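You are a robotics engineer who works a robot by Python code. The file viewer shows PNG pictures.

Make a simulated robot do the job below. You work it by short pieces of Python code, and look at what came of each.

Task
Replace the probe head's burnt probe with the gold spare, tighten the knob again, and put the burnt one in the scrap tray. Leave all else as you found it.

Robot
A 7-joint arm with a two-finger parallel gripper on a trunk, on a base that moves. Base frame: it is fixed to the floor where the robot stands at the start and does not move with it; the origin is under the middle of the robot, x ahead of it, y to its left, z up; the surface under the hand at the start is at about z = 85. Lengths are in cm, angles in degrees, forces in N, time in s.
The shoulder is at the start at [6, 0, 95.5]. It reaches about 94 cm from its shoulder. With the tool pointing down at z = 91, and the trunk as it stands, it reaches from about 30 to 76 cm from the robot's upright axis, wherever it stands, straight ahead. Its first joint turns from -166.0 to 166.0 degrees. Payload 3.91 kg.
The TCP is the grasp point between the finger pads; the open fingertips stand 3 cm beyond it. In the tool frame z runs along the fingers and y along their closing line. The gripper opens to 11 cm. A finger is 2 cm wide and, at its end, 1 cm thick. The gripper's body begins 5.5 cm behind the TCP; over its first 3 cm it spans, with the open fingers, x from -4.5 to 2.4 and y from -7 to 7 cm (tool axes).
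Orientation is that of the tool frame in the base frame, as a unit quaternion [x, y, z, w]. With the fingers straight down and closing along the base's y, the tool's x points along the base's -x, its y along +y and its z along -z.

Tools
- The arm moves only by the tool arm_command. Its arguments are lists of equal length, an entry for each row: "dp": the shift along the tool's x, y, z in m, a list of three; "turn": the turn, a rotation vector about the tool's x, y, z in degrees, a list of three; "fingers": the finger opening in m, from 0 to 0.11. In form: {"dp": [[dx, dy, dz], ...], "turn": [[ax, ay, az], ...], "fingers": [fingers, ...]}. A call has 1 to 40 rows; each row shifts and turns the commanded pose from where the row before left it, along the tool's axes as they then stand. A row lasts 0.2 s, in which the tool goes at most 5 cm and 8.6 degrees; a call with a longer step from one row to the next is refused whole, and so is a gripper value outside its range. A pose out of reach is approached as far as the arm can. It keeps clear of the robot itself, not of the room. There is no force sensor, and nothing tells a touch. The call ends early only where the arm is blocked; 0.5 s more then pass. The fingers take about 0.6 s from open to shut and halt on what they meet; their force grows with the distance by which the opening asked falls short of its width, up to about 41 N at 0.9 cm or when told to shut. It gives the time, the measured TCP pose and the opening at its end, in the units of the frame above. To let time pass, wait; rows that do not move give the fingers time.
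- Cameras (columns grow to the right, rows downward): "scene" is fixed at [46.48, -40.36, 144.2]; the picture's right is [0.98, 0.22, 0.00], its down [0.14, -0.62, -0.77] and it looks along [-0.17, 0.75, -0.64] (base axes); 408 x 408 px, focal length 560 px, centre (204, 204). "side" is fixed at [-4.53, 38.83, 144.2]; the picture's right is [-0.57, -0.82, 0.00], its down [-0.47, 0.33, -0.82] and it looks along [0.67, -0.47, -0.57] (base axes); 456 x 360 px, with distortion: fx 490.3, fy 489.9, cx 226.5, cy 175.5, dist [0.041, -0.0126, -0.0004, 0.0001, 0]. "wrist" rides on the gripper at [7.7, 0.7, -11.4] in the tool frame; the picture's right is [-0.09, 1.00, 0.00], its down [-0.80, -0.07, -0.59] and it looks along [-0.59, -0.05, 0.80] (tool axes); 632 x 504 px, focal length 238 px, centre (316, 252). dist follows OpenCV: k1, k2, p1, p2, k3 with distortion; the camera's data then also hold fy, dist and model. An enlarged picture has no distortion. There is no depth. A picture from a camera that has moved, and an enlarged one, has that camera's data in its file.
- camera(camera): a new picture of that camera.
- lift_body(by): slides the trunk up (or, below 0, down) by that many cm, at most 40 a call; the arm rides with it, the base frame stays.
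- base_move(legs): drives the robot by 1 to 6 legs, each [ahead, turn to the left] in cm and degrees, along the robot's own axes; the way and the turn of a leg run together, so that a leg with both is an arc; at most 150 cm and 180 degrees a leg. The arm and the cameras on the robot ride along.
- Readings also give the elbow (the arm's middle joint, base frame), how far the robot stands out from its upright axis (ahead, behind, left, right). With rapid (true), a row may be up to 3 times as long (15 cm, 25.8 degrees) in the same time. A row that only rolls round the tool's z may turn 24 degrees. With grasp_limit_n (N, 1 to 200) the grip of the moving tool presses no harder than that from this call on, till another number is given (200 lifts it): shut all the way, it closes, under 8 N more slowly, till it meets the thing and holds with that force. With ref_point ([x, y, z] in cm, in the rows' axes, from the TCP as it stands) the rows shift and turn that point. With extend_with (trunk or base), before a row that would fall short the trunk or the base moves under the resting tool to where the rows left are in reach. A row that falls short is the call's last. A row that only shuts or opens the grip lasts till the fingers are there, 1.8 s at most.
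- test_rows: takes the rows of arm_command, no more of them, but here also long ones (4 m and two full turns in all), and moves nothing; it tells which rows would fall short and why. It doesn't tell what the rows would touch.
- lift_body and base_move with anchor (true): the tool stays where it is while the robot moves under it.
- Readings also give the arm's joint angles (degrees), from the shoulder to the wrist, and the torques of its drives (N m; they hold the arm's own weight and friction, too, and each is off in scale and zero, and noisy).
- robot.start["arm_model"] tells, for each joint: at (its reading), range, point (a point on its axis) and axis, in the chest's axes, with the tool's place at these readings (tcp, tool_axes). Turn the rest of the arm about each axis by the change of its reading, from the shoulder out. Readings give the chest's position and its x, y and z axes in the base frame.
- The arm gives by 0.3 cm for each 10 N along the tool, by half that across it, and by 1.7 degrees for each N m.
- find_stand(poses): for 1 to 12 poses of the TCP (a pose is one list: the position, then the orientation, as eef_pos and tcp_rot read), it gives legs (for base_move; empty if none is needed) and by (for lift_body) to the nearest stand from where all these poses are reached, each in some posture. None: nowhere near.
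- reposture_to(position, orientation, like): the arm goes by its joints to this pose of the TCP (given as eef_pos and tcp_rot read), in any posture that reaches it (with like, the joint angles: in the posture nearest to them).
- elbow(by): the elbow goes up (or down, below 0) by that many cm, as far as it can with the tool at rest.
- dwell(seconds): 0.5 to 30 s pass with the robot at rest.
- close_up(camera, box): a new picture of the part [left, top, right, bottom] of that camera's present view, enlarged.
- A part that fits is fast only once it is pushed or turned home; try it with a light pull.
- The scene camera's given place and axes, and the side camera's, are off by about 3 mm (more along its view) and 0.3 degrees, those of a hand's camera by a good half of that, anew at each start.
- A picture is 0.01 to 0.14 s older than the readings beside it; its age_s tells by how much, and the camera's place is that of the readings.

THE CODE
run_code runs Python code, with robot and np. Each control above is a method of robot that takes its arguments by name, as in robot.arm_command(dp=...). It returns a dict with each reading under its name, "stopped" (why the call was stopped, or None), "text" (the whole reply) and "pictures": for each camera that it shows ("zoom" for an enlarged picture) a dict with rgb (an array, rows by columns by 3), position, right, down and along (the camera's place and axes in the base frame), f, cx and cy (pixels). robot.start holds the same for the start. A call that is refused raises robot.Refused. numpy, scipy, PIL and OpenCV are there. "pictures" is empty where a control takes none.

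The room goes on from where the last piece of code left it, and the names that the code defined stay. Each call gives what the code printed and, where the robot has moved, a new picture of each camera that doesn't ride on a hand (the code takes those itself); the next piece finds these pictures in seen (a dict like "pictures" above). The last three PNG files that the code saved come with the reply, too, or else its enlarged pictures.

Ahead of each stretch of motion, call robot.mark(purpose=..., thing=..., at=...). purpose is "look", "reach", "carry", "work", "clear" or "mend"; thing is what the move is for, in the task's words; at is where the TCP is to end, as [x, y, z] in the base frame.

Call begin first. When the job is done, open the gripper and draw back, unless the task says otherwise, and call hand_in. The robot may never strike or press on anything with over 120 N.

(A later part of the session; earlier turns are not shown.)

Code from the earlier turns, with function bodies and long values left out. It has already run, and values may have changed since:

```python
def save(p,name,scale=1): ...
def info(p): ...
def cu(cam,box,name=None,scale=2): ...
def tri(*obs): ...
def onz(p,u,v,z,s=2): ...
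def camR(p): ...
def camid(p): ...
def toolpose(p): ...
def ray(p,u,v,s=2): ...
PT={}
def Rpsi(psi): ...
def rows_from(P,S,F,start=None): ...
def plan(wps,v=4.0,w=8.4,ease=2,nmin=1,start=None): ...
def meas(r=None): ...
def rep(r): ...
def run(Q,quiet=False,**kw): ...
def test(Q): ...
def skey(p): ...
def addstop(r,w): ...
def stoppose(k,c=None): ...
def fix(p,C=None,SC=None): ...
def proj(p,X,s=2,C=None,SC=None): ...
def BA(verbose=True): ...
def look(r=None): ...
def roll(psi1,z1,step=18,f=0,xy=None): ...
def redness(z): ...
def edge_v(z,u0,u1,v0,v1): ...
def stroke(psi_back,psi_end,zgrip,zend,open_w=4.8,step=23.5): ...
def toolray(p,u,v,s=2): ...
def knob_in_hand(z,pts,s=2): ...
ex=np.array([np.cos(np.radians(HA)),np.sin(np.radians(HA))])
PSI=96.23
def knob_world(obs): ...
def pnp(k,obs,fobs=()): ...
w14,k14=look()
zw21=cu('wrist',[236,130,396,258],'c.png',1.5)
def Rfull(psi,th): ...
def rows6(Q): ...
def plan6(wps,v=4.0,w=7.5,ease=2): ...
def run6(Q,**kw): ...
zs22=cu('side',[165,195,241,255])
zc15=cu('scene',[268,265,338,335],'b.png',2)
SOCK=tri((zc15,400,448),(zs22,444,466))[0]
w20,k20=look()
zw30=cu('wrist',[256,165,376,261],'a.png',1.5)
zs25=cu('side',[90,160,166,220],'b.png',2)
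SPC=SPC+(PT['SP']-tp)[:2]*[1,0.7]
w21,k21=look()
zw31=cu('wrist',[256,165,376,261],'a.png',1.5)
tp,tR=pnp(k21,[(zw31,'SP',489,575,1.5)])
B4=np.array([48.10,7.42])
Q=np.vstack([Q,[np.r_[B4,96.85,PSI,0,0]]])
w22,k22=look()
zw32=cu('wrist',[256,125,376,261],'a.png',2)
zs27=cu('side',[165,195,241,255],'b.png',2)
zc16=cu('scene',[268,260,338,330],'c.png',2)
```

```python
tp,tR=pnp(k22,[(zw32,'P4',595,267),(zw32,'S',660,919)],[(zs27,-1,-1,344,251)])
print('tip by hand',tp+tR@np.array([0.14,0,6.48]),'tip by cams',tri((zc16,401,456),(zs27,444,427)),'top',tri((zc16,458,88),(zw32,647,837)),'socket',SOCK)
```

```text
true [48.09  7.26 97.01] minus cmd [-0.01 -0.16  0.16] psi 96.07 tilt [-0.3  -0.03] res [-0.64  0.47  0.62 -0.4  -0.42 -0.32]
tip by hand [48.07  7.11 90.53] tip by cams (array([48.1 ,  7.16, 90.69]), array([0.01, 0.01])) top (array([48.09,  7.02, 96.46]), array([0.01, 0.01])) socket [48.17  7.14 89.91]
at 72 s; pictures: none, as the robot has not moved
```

```python
B4=np.array([48.16,7.43])
robot.mark(purpose='work',thing='gold spare',at=[48.17,7.27,94.15])
r=run6([np.r_[B4,96.45,PSI,0,0],np.r_[B4,96.05,PSI,0,0],np.r_[B4,95.7,PSI,0,0]])
w23,k23=look()
zw33=cu('wrist',[256,125,376,261],'a.png',1.5)
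zs28=cu('side',[165,195,241,255],'b.png',2)
```

```text
t 73.1 pos [48.29  7.33 95.89] err [ 0.13 -0.1   0.19] psi 96.00 (cmd 96.2) tilt [-0.39 -0.26] w 1.16 stop None
   q [12.4, 12.9, 25.6, 110.5, -6.5, 58.4, -80.0] tau [0.39, -12.87, 0.68, -8.09, -0.08, -0.38, 0.05]
stop [48.29  7.33 95.89] [48.19  7.32 95.82]
at 73 s; pictures: scene, side, a.png, b.png
```

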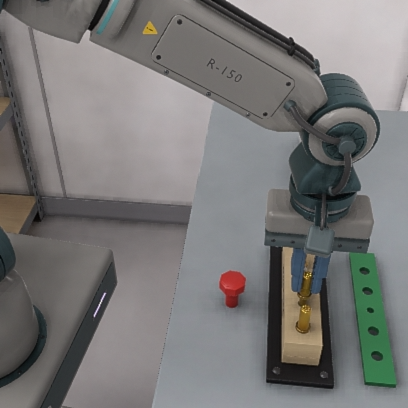

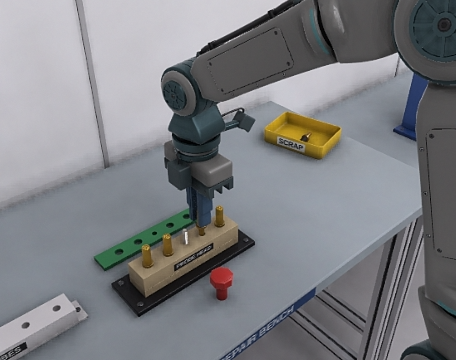

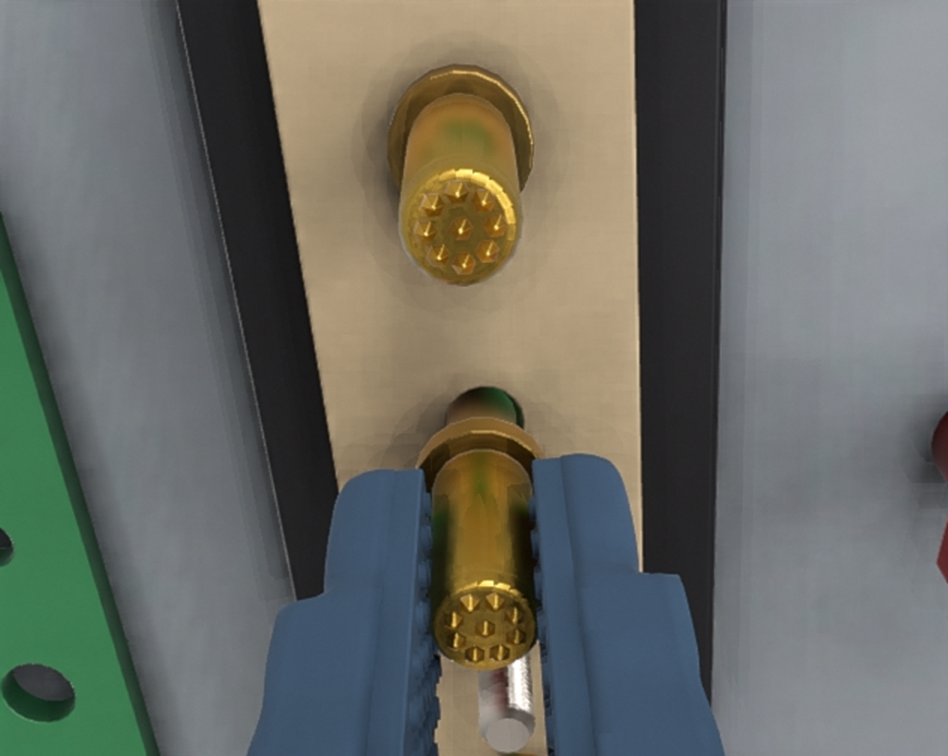

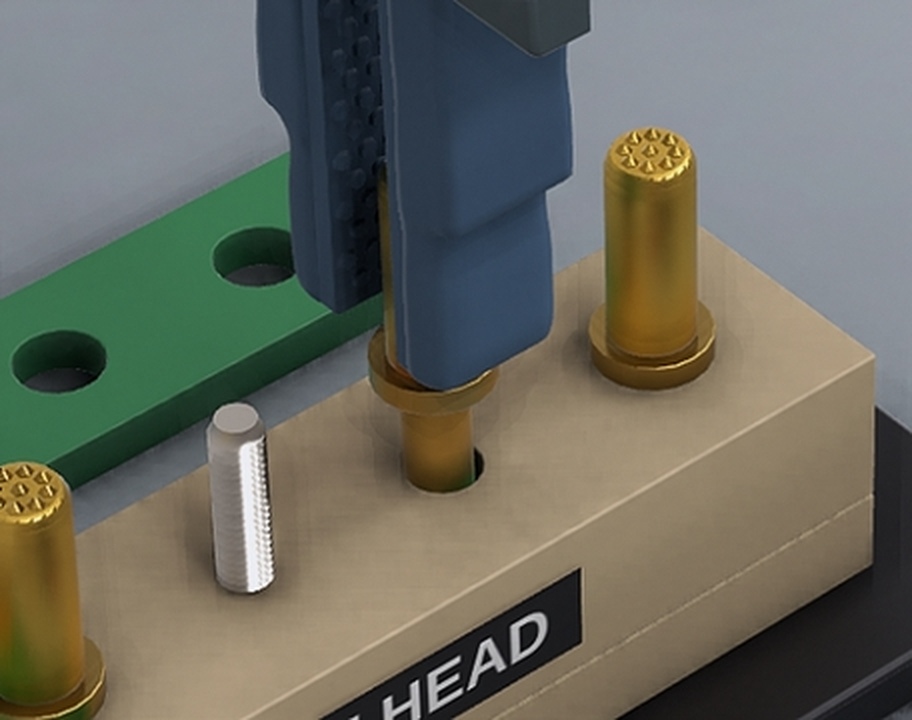

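```python
B4=np.array([48.08,7.38])
r=run6([np.r_[B4,95.3,PSI,0,0],np.r_[B4,94.7,PSI,0,0],np.r_[B4,94.2,PSI,0,0],np.r_[B4,93.85,PSI,0,0]])
w24,k24=look()
zw34=cu('wrist',[256,165,376,261],'a.png',1.5)
zs29=cu('side',[165,195,241,255],'b.png',2)
zc17=cu('scene',[268,260,338,330],'c.png',2)
```

```text
t 74.1 pos [48.12  7.38 94.15] err [0.04 0.   0.3 ] psi 96.08 (cmd 96.2) tilt [0.16 0.01] w 1.16 stop None
   q [12.2, 13.8, 25.4, 112.4, -7.2, 55.3, -79.4] tau [-0.4, -9.93, 0.37, -5.35, -0.21, 0.19, 0.11]
stop [48.12  7.38 94.15] [48.09  7.37 94.12]
at 74 s; pictures: scene, side, a.png, b.png, c.png
```

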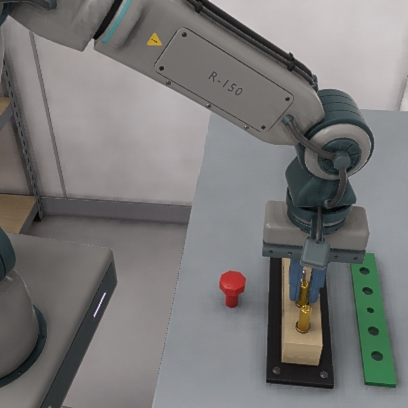

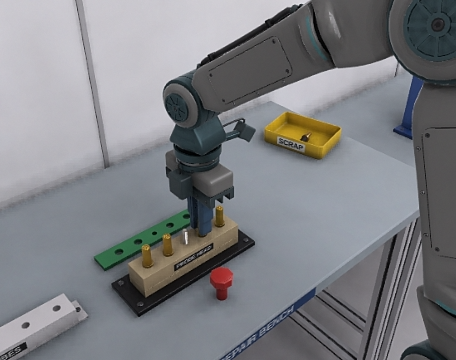

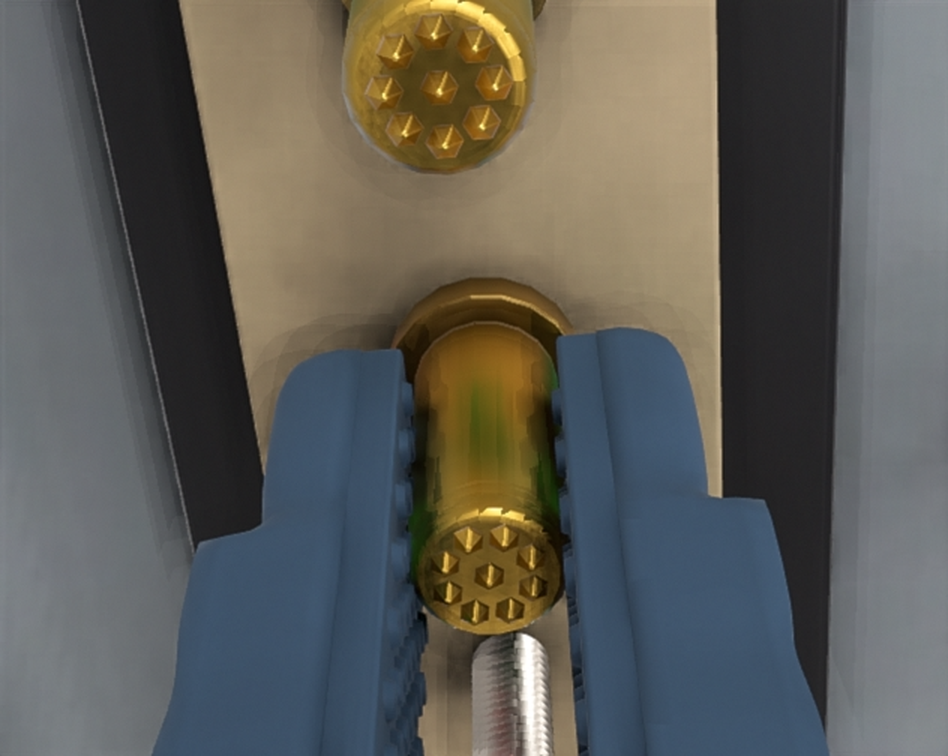

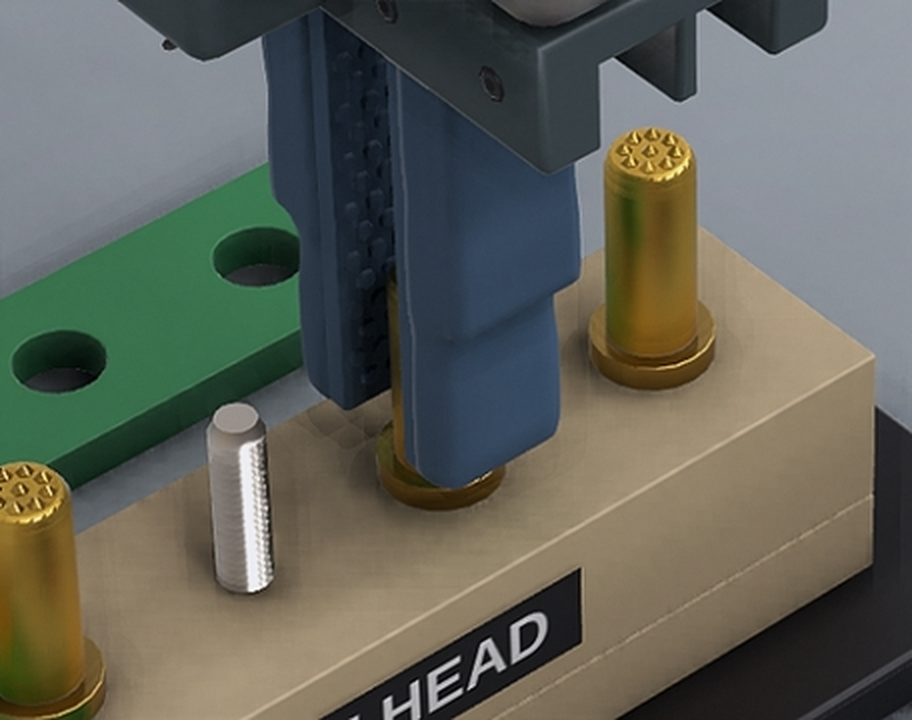

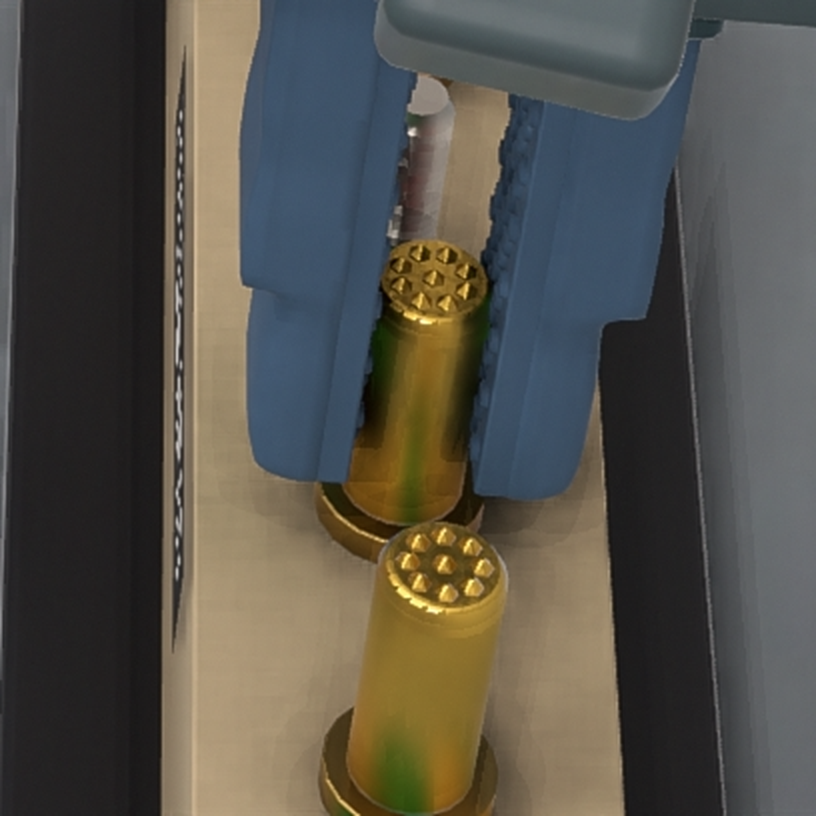

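```python
robot.mark(purpose='clear',thing='gold spare',at=[48.1,7.3,97.5])
r=run6([np.r_[B4,93.9,PSI,3.2,0]])
PP2=np.array([57.26,11.62])-np.array([0.09,-0.12])
Q=plan6([(np.r_[B4,96.3],PSI,3.4,0),(np.r_[B4+[3.2,1.4],97.6],PSI,4.0,0),(np.r_[PP2-[0.4,0.2],93.5],PSI,5.0,0),(np.r_[PP2,90.2],PSI,5.0,0)],v=3,ease=1); print(Q)
robot.mark(purpose='reach',thing='green plate of the probe head',at=[57.26,11.62,88.0])
r=run6(Q)
w25,k25=look()
zw35=cu('wrist',[236,130,396,258],'a.png',2)
zw35b=cu('wrist',[440,60,632,290],'b.png',1.5)
zc18=cu('scene',[268,260,338,330],'c.png',2)
```

```text
t 74.7 pos [48.08  7.28 93.95] err [ 0.   -0.1   0.05] psi 96.08 (cmd 96.2) tilt [0.16 0.01] w 3.17 stop None
   q [12.1, 13.9, 25.3, 112.7, -7.3, 55.0, -79.3] tau [0.41, -12.93, 0.67, -7.26, -0.11, 0.17, 0.02]
[[48.08  7.38 95.35 96.23  3.29  0.  ]
 [49.53  8.   97.28 96.23  3.72  0.  ]
 [52.12  9.18 97.48 96.23  4.16  0.  ]
 [54.48 10.36 96.32 96.23  4.62  0.  ]
 [56.37 11.33 94.38 96.23  4.96  0.  ]
 [57.09 11.7  91.64 96.23  5.    0.  ]
 [57.17 11.74 90.2  96.23  5.    0.  ]]
t 76.6 pos [57.08 11.68 90.2 ] err [-0.09 -0.06  0.  ] psi 96.08 (cmd 96.2) tilt [0.16 0.01] w 4.96 stop None
   q [4.5, 30.0, 23.7, 95.8, -13.9, 57.2, -72.1] tau [0.6, -18.35, 1.54, -7.36, -0.13, 0.14, 0.02]
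stop [57.08 11.68 90.2 ] [56.98 11.55 90.09]
at 77 s; pictures: scene, side, a.png, b.png, c.png
```

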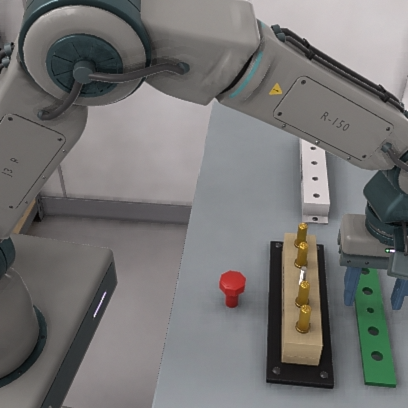

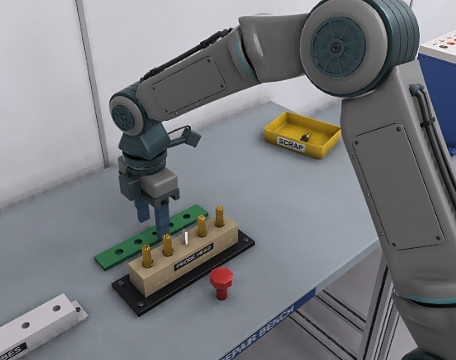

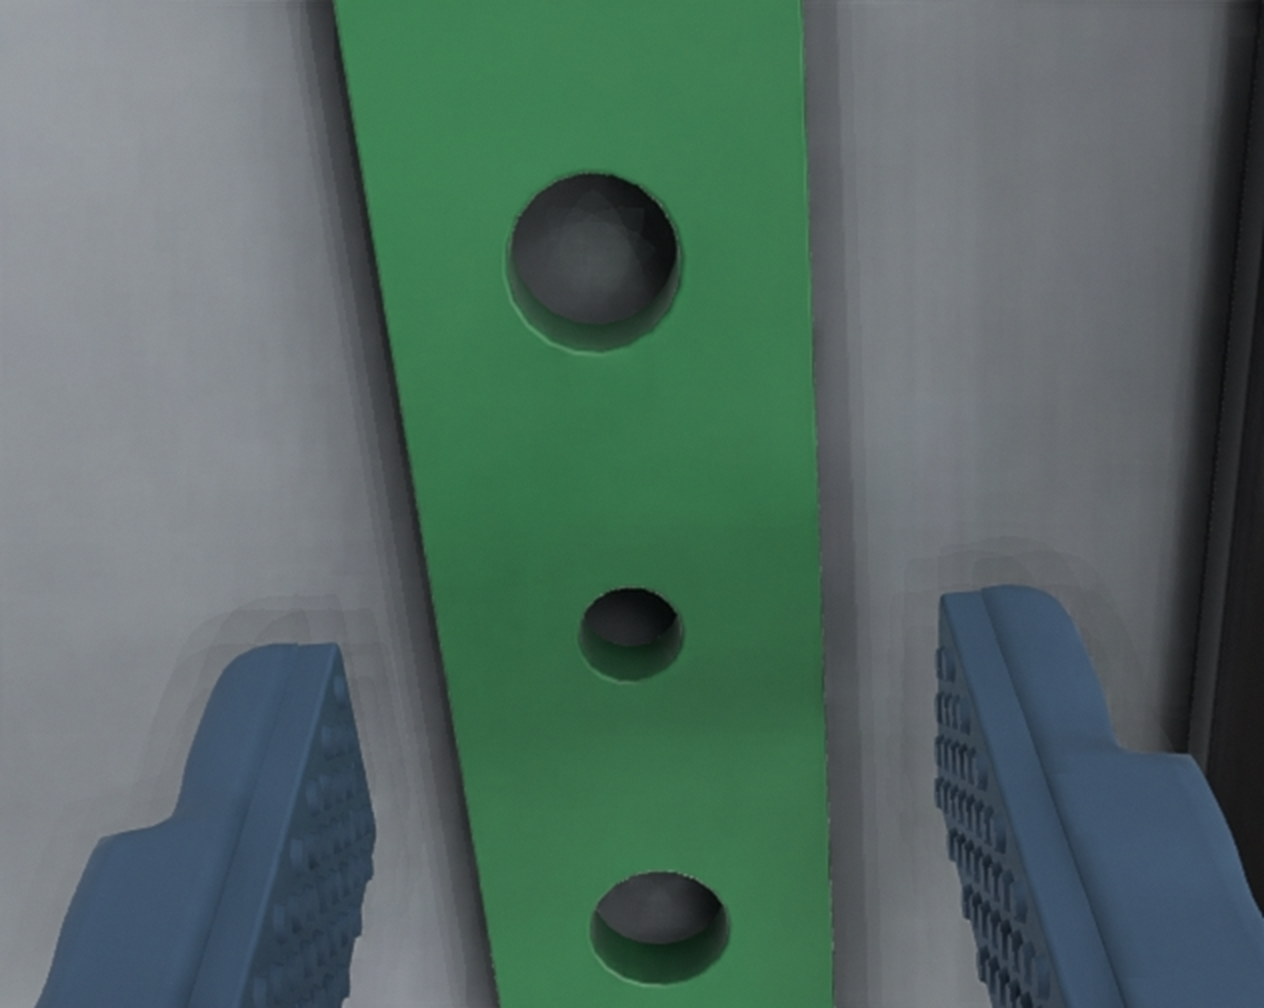

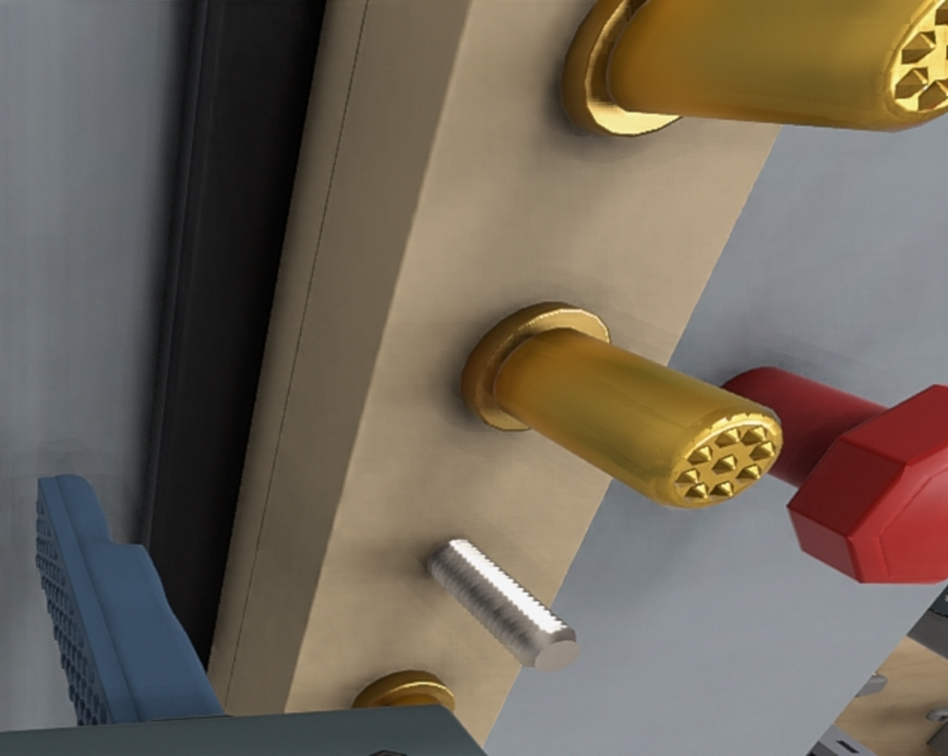

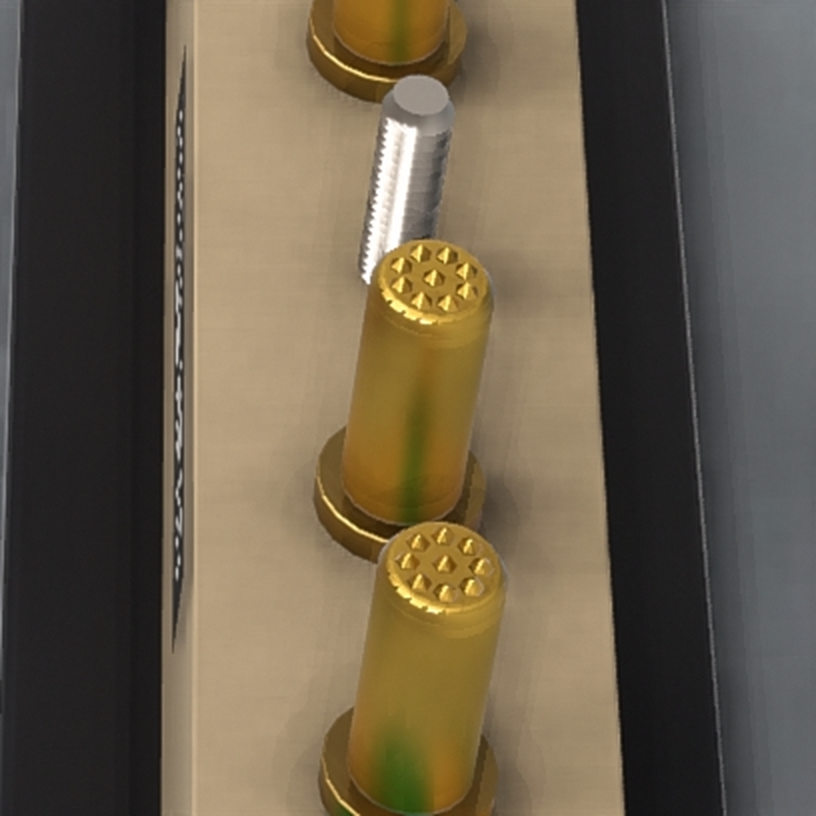

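```python
PT['H3']=onz(zw21,458,272,85.66,1.5); PT['H0']=onz(zw21,486,570,85.66,1.5); print(PT['H3'],PT['H0'])
tpa,tRa=stoppose(k14); print('held before',tRa.T@(PT['H0']-tpa),tRa.T@(PT['H3']-tpa))
tp,tR=pnp(k25,[(zw35b,'S',557,654,1.5),(zw35b,'P3',725,464,1.5)])
H=[onz(zw35,u,v,85.66) for u,v in ((594,262),(631,635),(660,927))]; print(H); print([tR.T@(h-tp) for h in H])
print('plate angle',np.degrees(np.arctan2(-(H[2]-H[0])[0],(H[2]-H[0])[1])), np.linalg.norm(H[2]-H[0]), np.linalg.norm(PT['P2']-PT['P3']))
```

```text
[57.63  8.24 85.66] [57.25 11.62 85.66]
held before [-0.01  0.    2.34] [3.39 0.   2.34]
true [57.15 11.68 90.2 ] minus cmd [-0.02 -0.06  0.  ] psi 96.15 tilt [-0.28  0.01] res [ 0.62  1.73 -0.76 -1.4 ]
[array([57.65,  8.21, 85.66]), array([57.27, 11.62, 85.66]), array([56.9 , 14.99, 85.66])]
[array([ 3.51, -0.15,  4.54]), array([ 0.07, -0.14,  4.54]), array([-3.31, -0.13,  4.55])]
plate angle 6.328296538005145 6.822892076419777 6.798543630597563
at 77 s; pictures: none, as the robot has not moved
```

```python
PP2=PP2+np.array([0.08,-0.06])
r=run6([np.r_[PP2,89.3,PSI,4.8,0],np.r_[PP2,88.4,PSI,4.6,0],np.r_[PP2,87.97,PSI,4.4,0],np.r_[PP2,87.97,PSI,4.0,0],np.r_[PP2,87.97,PSI,0,0]])
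w26,k26=look()
zw36=cu('wrist',[236,130,396,258],'a.png',1.5)
```

```text
t 78.2 pos [57.28 11.68 88.1 ] err [0.03 0.   0.13] psi 96.08 (cmd 96.2) tilt [ 0. -0.] w 3.56 stop None
   q [4.0, 31.9, 23.1, 96.6, -14.8, 54.6, -71.4] tau [0.14, -18.11, 1.61, -7.16, -0.14, 0.1, 0.06]
stop [57.28 11.68 88.1 ] [57.23 11.64 88.08]
at 78 s; pictures: scene, side, a.png
```

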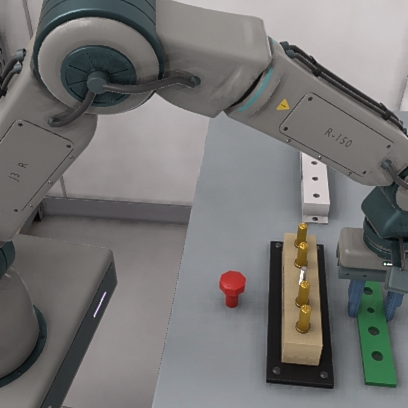

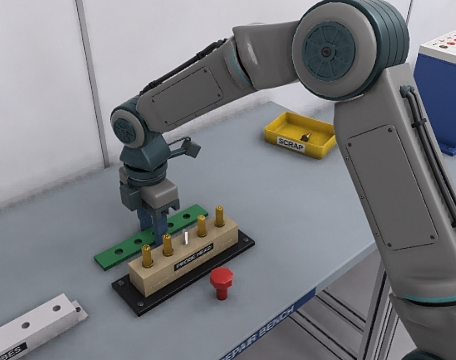

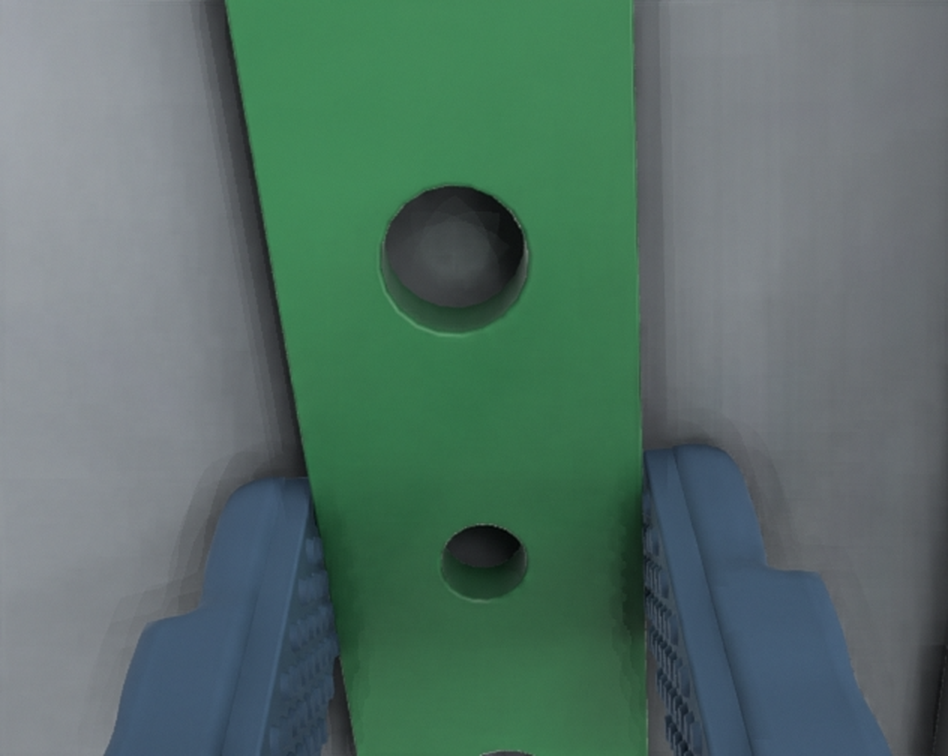

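```python
tp,tR=stoppose(k26)
def tool_on_z(z,u,v,zt,s=2):
    c,d=toolray(z,u,v,s); return c+d*(zt-c[2])/d[2]
print([tool_on_z(zw36,u,v,2.38,1.5) for u,v in ((454,260),(484,563))])
PC2=np.array([47.82,10.52])+np.array([-0.01,0.07])-np.array([0.02,-0.10])
robot.mark(purpose='carry',thing='green plate of the probe head',at=[47.82,10.58,93.45])
Q=plan6([(np.r_[PP2,90.5],PSI,0,0),(np.r_[PC2+5.5*ex,97.2],PSI,0,0),(np.r_[PC2+1.0*ex,98.0],PSI,0,0),(np.r_[PC2,97.5],PSI,0,0)],v=2.8,ease=1)
Q=np.vstack([Q,[np.r_[PC2,96.95,PSI,0,0]]]); print(Q)
r=run6(Q)
w27,k27=look()
zw37=cu('wrist',[216,50,416,250],'a.png',2)
zs30=cu('side',[105,220,181,280],'b.png',2)
zs31=cu('side',[185,175,261,235],'c.png',2)
zc19=cu('scene',[272,280,342,350]); zc20=cu('scene',[272,195,342,265])
```

```text
[array([ 3.5 , -0.03,  2.38]), array([ 0.06, -0.02,  2.38])]
[[57.25 11.68 89.34 96.23  0.    0.  ]
 [57.01 11.66 92.04 96.23  0.    0.  ]
 [55.91 11.55 94.53 96.23  0.    0.  ]
 [54.18 11.38 96.62 96.23  0.    0.  ]
 [51.7  11.12 97.65 96.23  0.    0.  ]
 [49.01 10.82 98.   96.23  0.    0.  ]
 [47.79 10.69 97.5  96.23  0.    0.  ]
 [47.79 10.69 96.95 96.23  0.    0.  ]]
t 80.2 pos [47.95 10.9  97.18] err [0.16 0.21 0.23] psi 96.16 (cmd 96.2) tilt [-0.08 -0.09] w 3.57 stop None
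   q [8.7, 12.4, 26.6, 108.8, -6.5, 60.4, -75.5] tau [-0.12, -12.57, 0.4, -8.34, -0.2, 0.31, 0.07]
stop [47.95 10.9  97.18] [47.82 10.85 97.26]
at 80 s; pictures: scene, side, a.png, b.png, c.png
```

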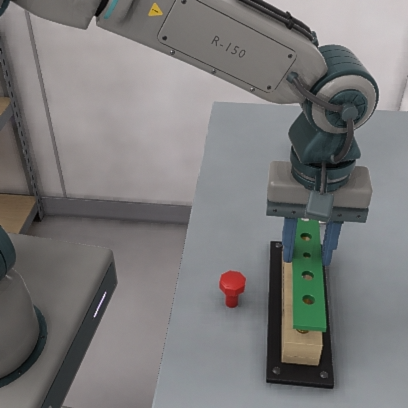

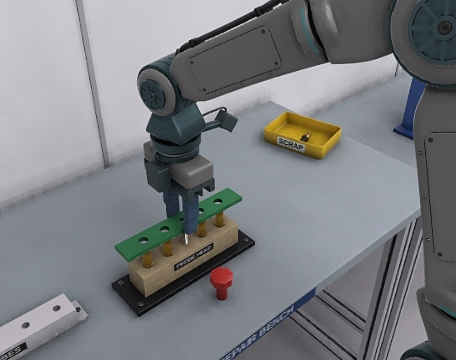

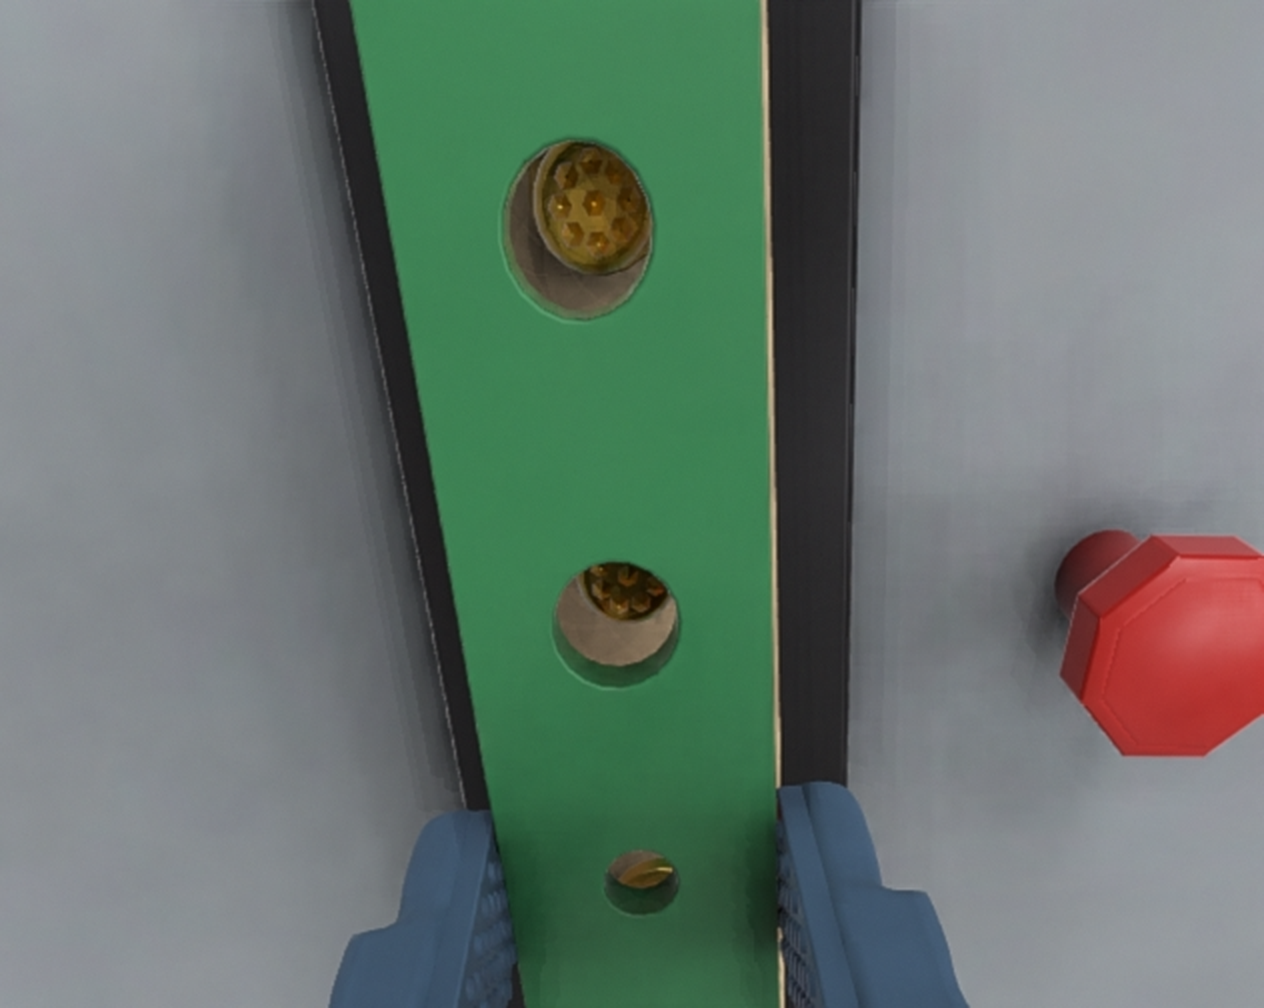

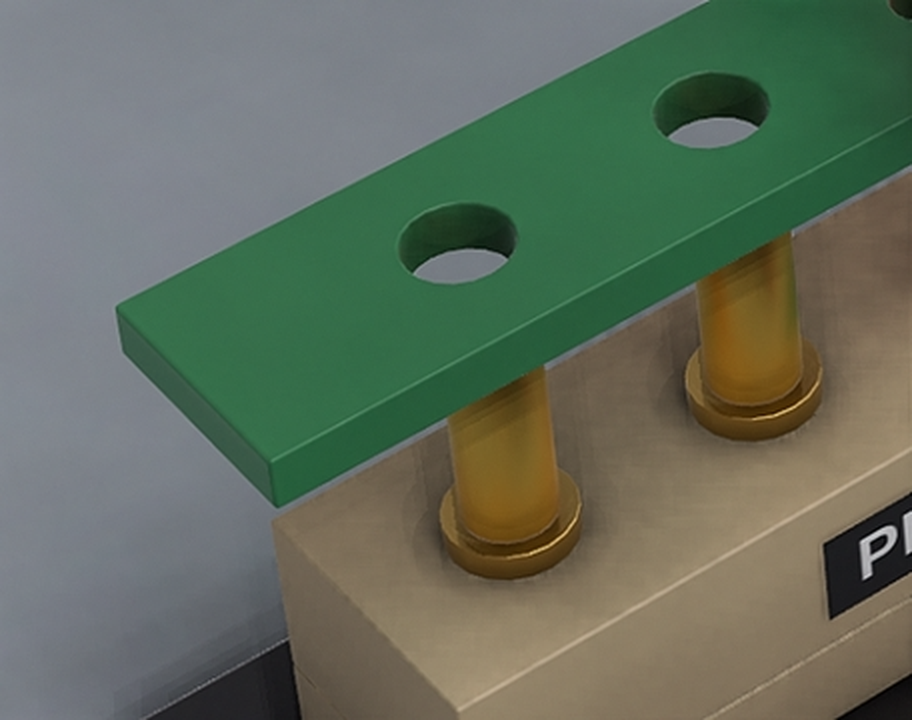

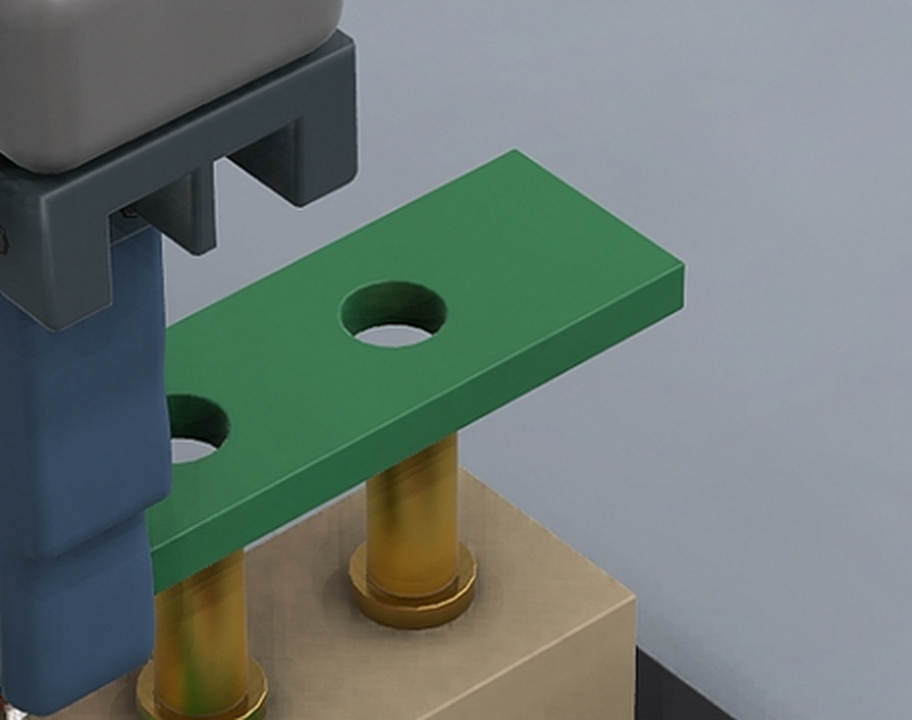

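```python
save(zc19,'a.png',2); save(zc20,'b.png',2)
tp,tR=pnp(k27,[(zw37,'P4',595,204),(zw37,'P3',627,577)])
print([tp+tR@tool_on_z(zw37,u,v,2.38) for u,v in ((578,229),(616,625),(642,882))])
print([PT[n] for n in ('P4','P3','S','P2','P1')])
zt=tp[2]-2.38
print([onz(z,u,v,zt) for z,u,v in ((zs31,394,314),(zs30,711,110),(zs30,458,243))])
print([onz(z,u,v,zt) for z,u,v in ((zs30,272,462),(zs30,117,308),(zs31,684,265),(zs31,515,150))]); print([PT[n] for n in 'ABCD'])
```

```text
true [47.94 10.82 97.12] minus cmd [0.15 0.13 0.17] psi 96.10 tilt [-0.31 -0.12] res [-0.21  0.57  0.12 -0.87]
[array([48.73,  3.52, 94.75]), array([48.32,  7.34, 94.75]), array([47.93, 10.74, 94.74])]
[array([48.59,  3.37, 93.49]), array([48.19,  7.15, 93.48]), array([47.82, 10.52, 92.71]), array([47.44, 13.9 , 93.47]), array([47.04, 17.69, 93.48])]
[array([48.79,  3.5 , 94.74]), array([47.68, 14.07, 94.74]), array([47.27, 17.86, 94.74])]
[array([45.09, 21.41, 94.74]), array([48.6 , 21.82, 94.74]), array([47.41, -0.42, 94.74]), array([50.96, -0.04, 94.74])]
[array([44.86, 21.22, 91.12]), array([48.39, 21.62, 91.11]), array([47.24, -0.59, 91.08]), array([50.76, -0.21, 91.08])]
at 80 s; pictures: a.png, b.png
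```

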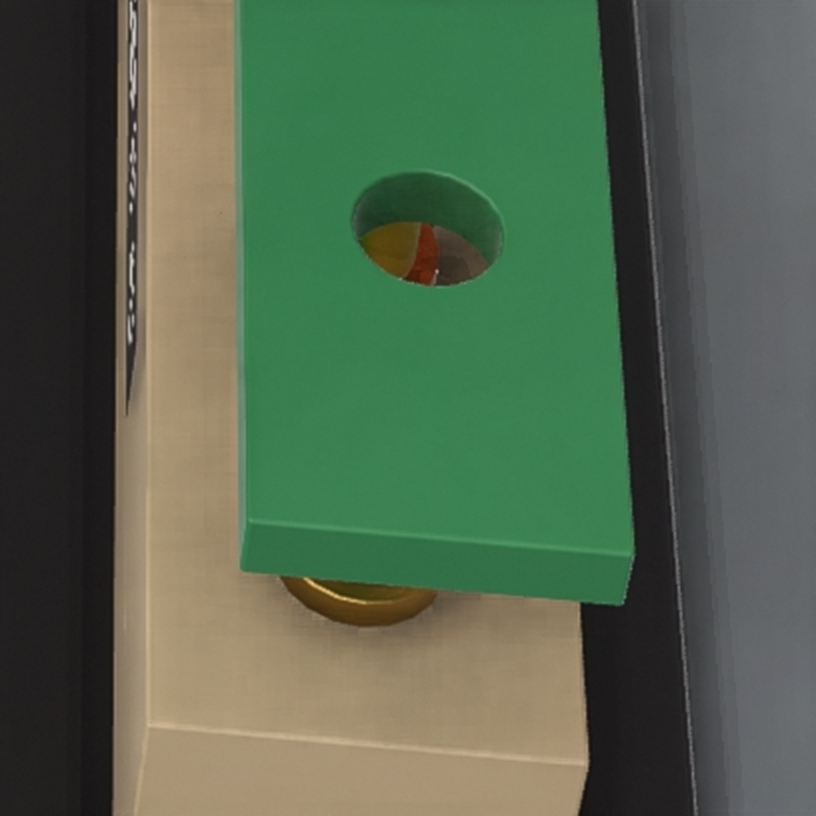

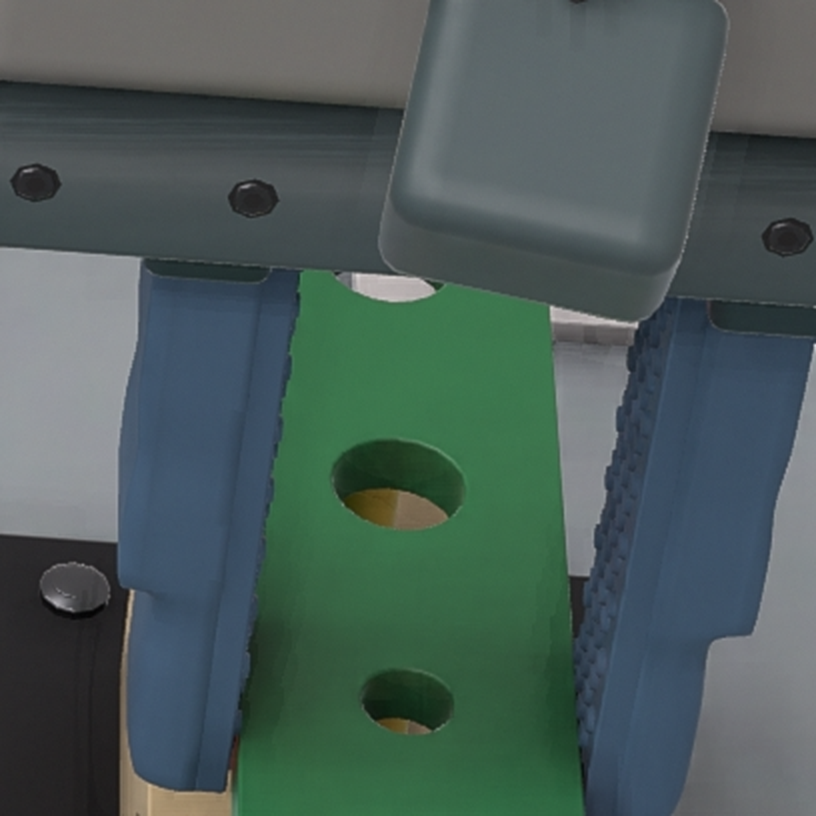

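```python
for n,o in (('P4',[(zs31,394,314),(zc19,427,229),(zw37,578,229)]),('P2',[(zs30,711,110),(zc20,398,484)]),('C',[(zs31,684,265),(zc19,249,522)]),('D',[(zs31,515,150),(zc19,634,554)]),('S',[(zw37,642,882),(zc20,407,702)])):
    X,e=tri(*o); print(n,X,X-PT[n],e)
```

```text
P4 [48.71  3.54 94.83] [0.12 0.17 1.34] [0.02 0.02 0.03]
P2 [47.55 14.13 94.86] [0.11 0.22 1.38] [0. 0.]
C [47.35 -0.37 94.8 ] [0.11 0.22 3.73] [0. 0.]
D [50.89  0.01 94.81] [0.13 0.22 3.73] [0.01 0.01]
S [47.93 10.61 94.97] [0.11 0.09 2.26] [0.01 0.01]
at 80 s; pictures: none, as the robot has not moved
```

```python
PC2=PC2+np.array([-0.13,-0.20])
r=run6([np.r_[PC2,96.75,PSI,0,0],np.r_[PC2,96.6,PSI,0,0]])
w28,k28=look()
zw38=cu('wrist',[216,50,416,250],'a.png',2)
zs32=cu('side',[185,175,261,235],'b.png',2)
zc21=cu('scene',[272,280,342,350],'c.png',2)
```

```text
t 80.9 pos [47.74 10.52 96.78] err [0.08 0.03 0.18] psi 96.16 (cmd 96.2) tilt [-0.08 -0.09] w 3.57 stop None
   q [8.9, 12.3, 26.5, 109.7, -6.4, 59.5, -75.7] tau [-0.18, -12.43, 0.53, -8.11, -0.22, 0.25, 0.08]
stop [47.74 10.52 96.78] [47.54 10.47 96.71]
at 81 s; pictures: scene, side, a.png, b.png, c.png
```

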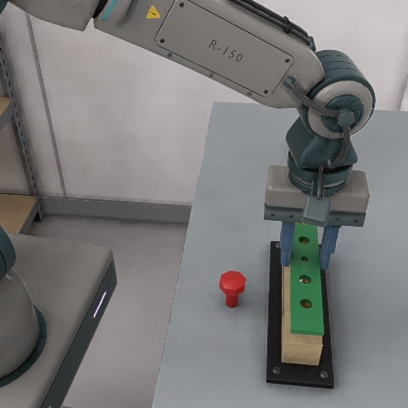

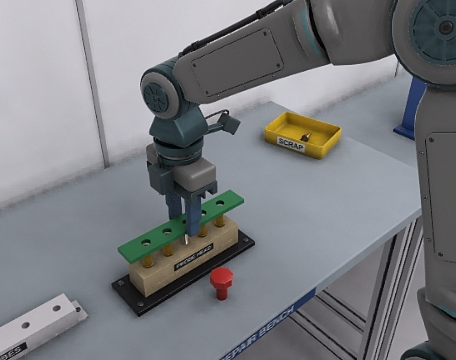

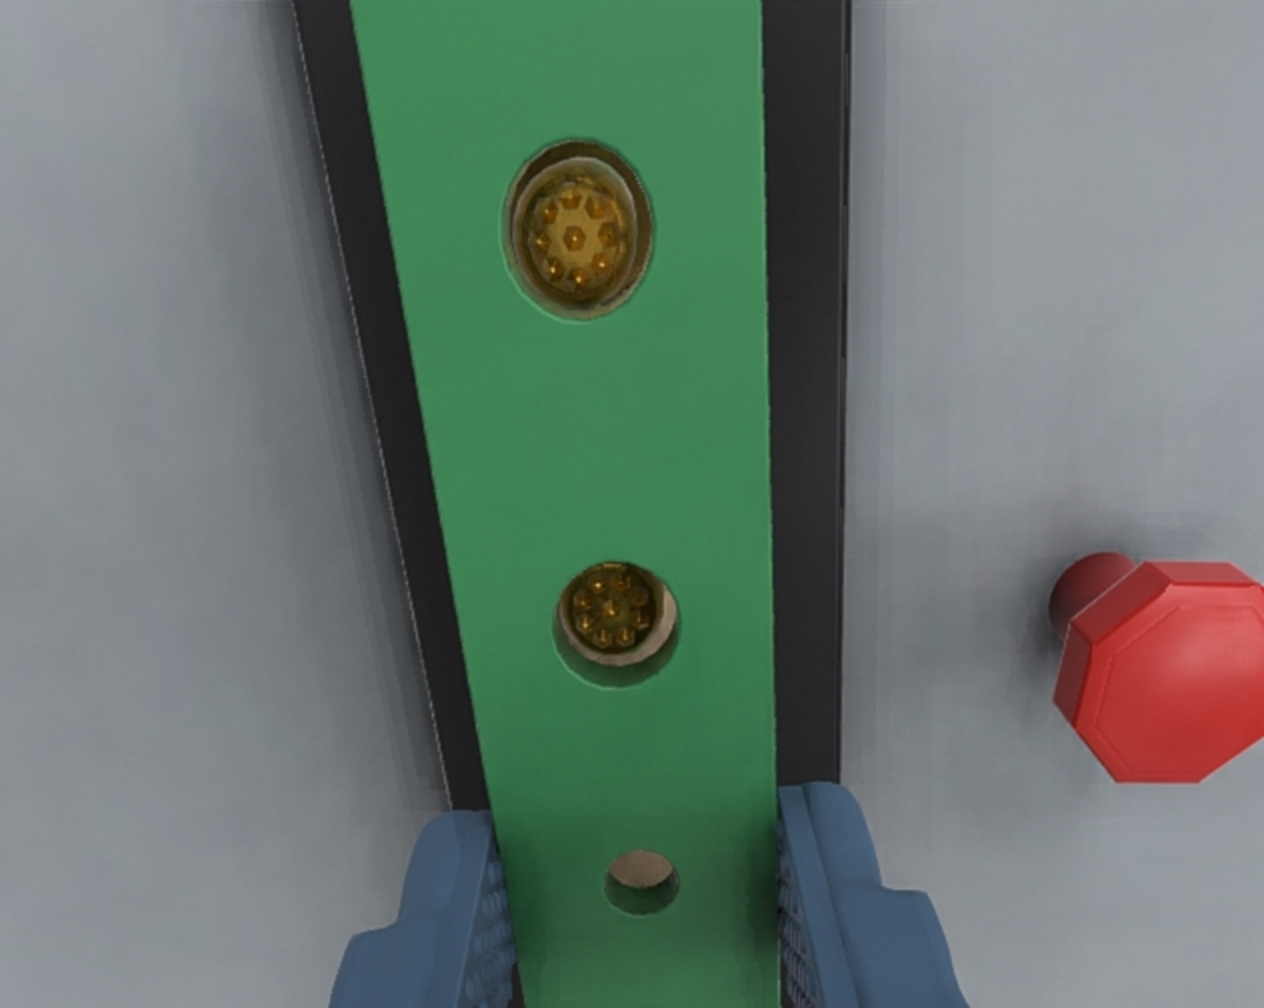

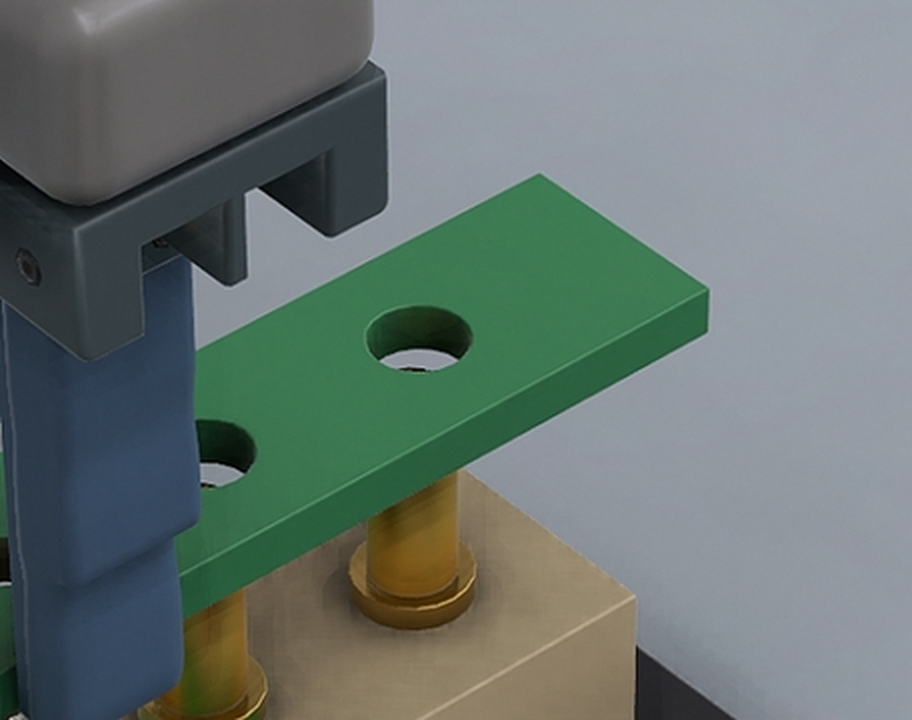

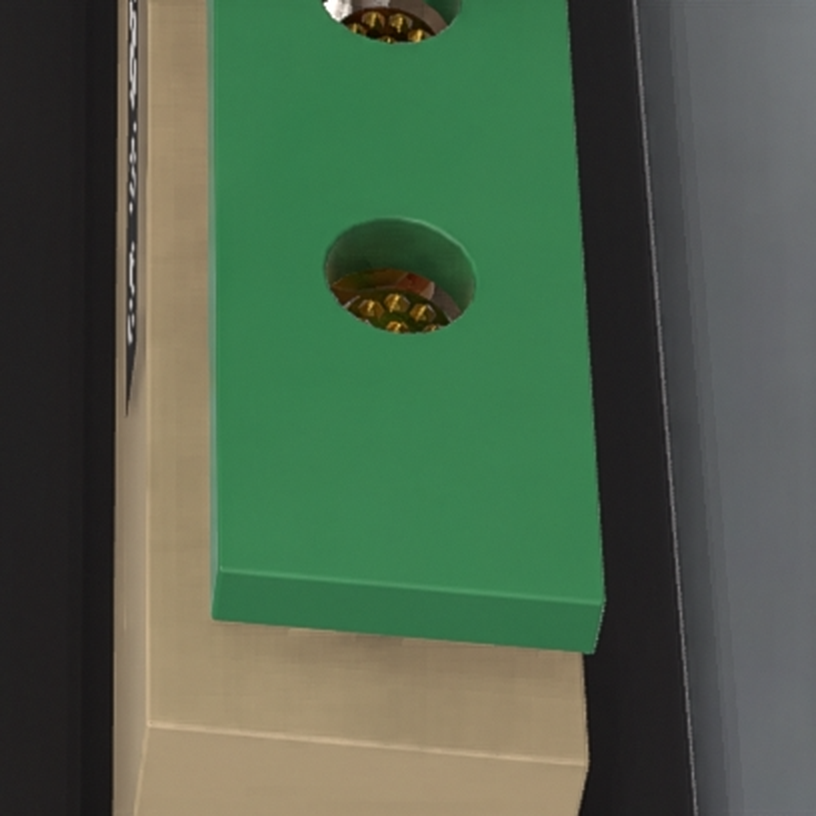

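```python
for n,o in (('P4',[(zs32,419,339),(zc21,399,276),(zw38,578,229)][:2]),('C',[(zs32,709,290),(zc21,221,570)]),('D',[(zs32,539,174),(zc21,605,602)])):
    X,e=tri(*o); print(n,X,X-PT[n],e)
PC2=PC2+np.array([0.03,0.04])
robot.mark(purpose='work',thing='green plate of the probe head',at=[47.82,10.58,93.45])
r=run6([np.r_[PC2,96.35,PSI,0,0],np.r_[PC2,96.05,PSI,0,0],np.r_[PC2,95.7,PSI,0,0]])
w29,k29=look()
zw39=cu('wrist',[216,50,416,250],'a.png',1.5)
zs33=cu('side',[110,180,260,290],'b.png',2)
```

```text
P4 [48.49  3.29 94.4 ] [-0.1  -0.08  0.91] [0. 0.]
C [47.14 -0.66 94.38] [-0.1  -0.07  3.3 ] [0.01 0.01]
D [50.7  -0.27 94.39] [-0.07 -0.06  3.31] [0.01 0.01]
t 81.6 pos [47.75 10.59 96.56] err [0.06 0.06 0.86] psi 96.16 (cmd 96.2) tilt [ 0.27 -0.55] w 3.57 stop None
   q [8.6, 12.4, 26.4, 110.0, -7.2, 58.8, -75.3] tau [0.25, -6.18, -0.54, -2.56, -0.04, 0.28, 0.1]
stop [47.75 10.59 96.56] [47.67 10.46 96.56]
at 82 s; pictures: scene, side, a.png, b.png
```

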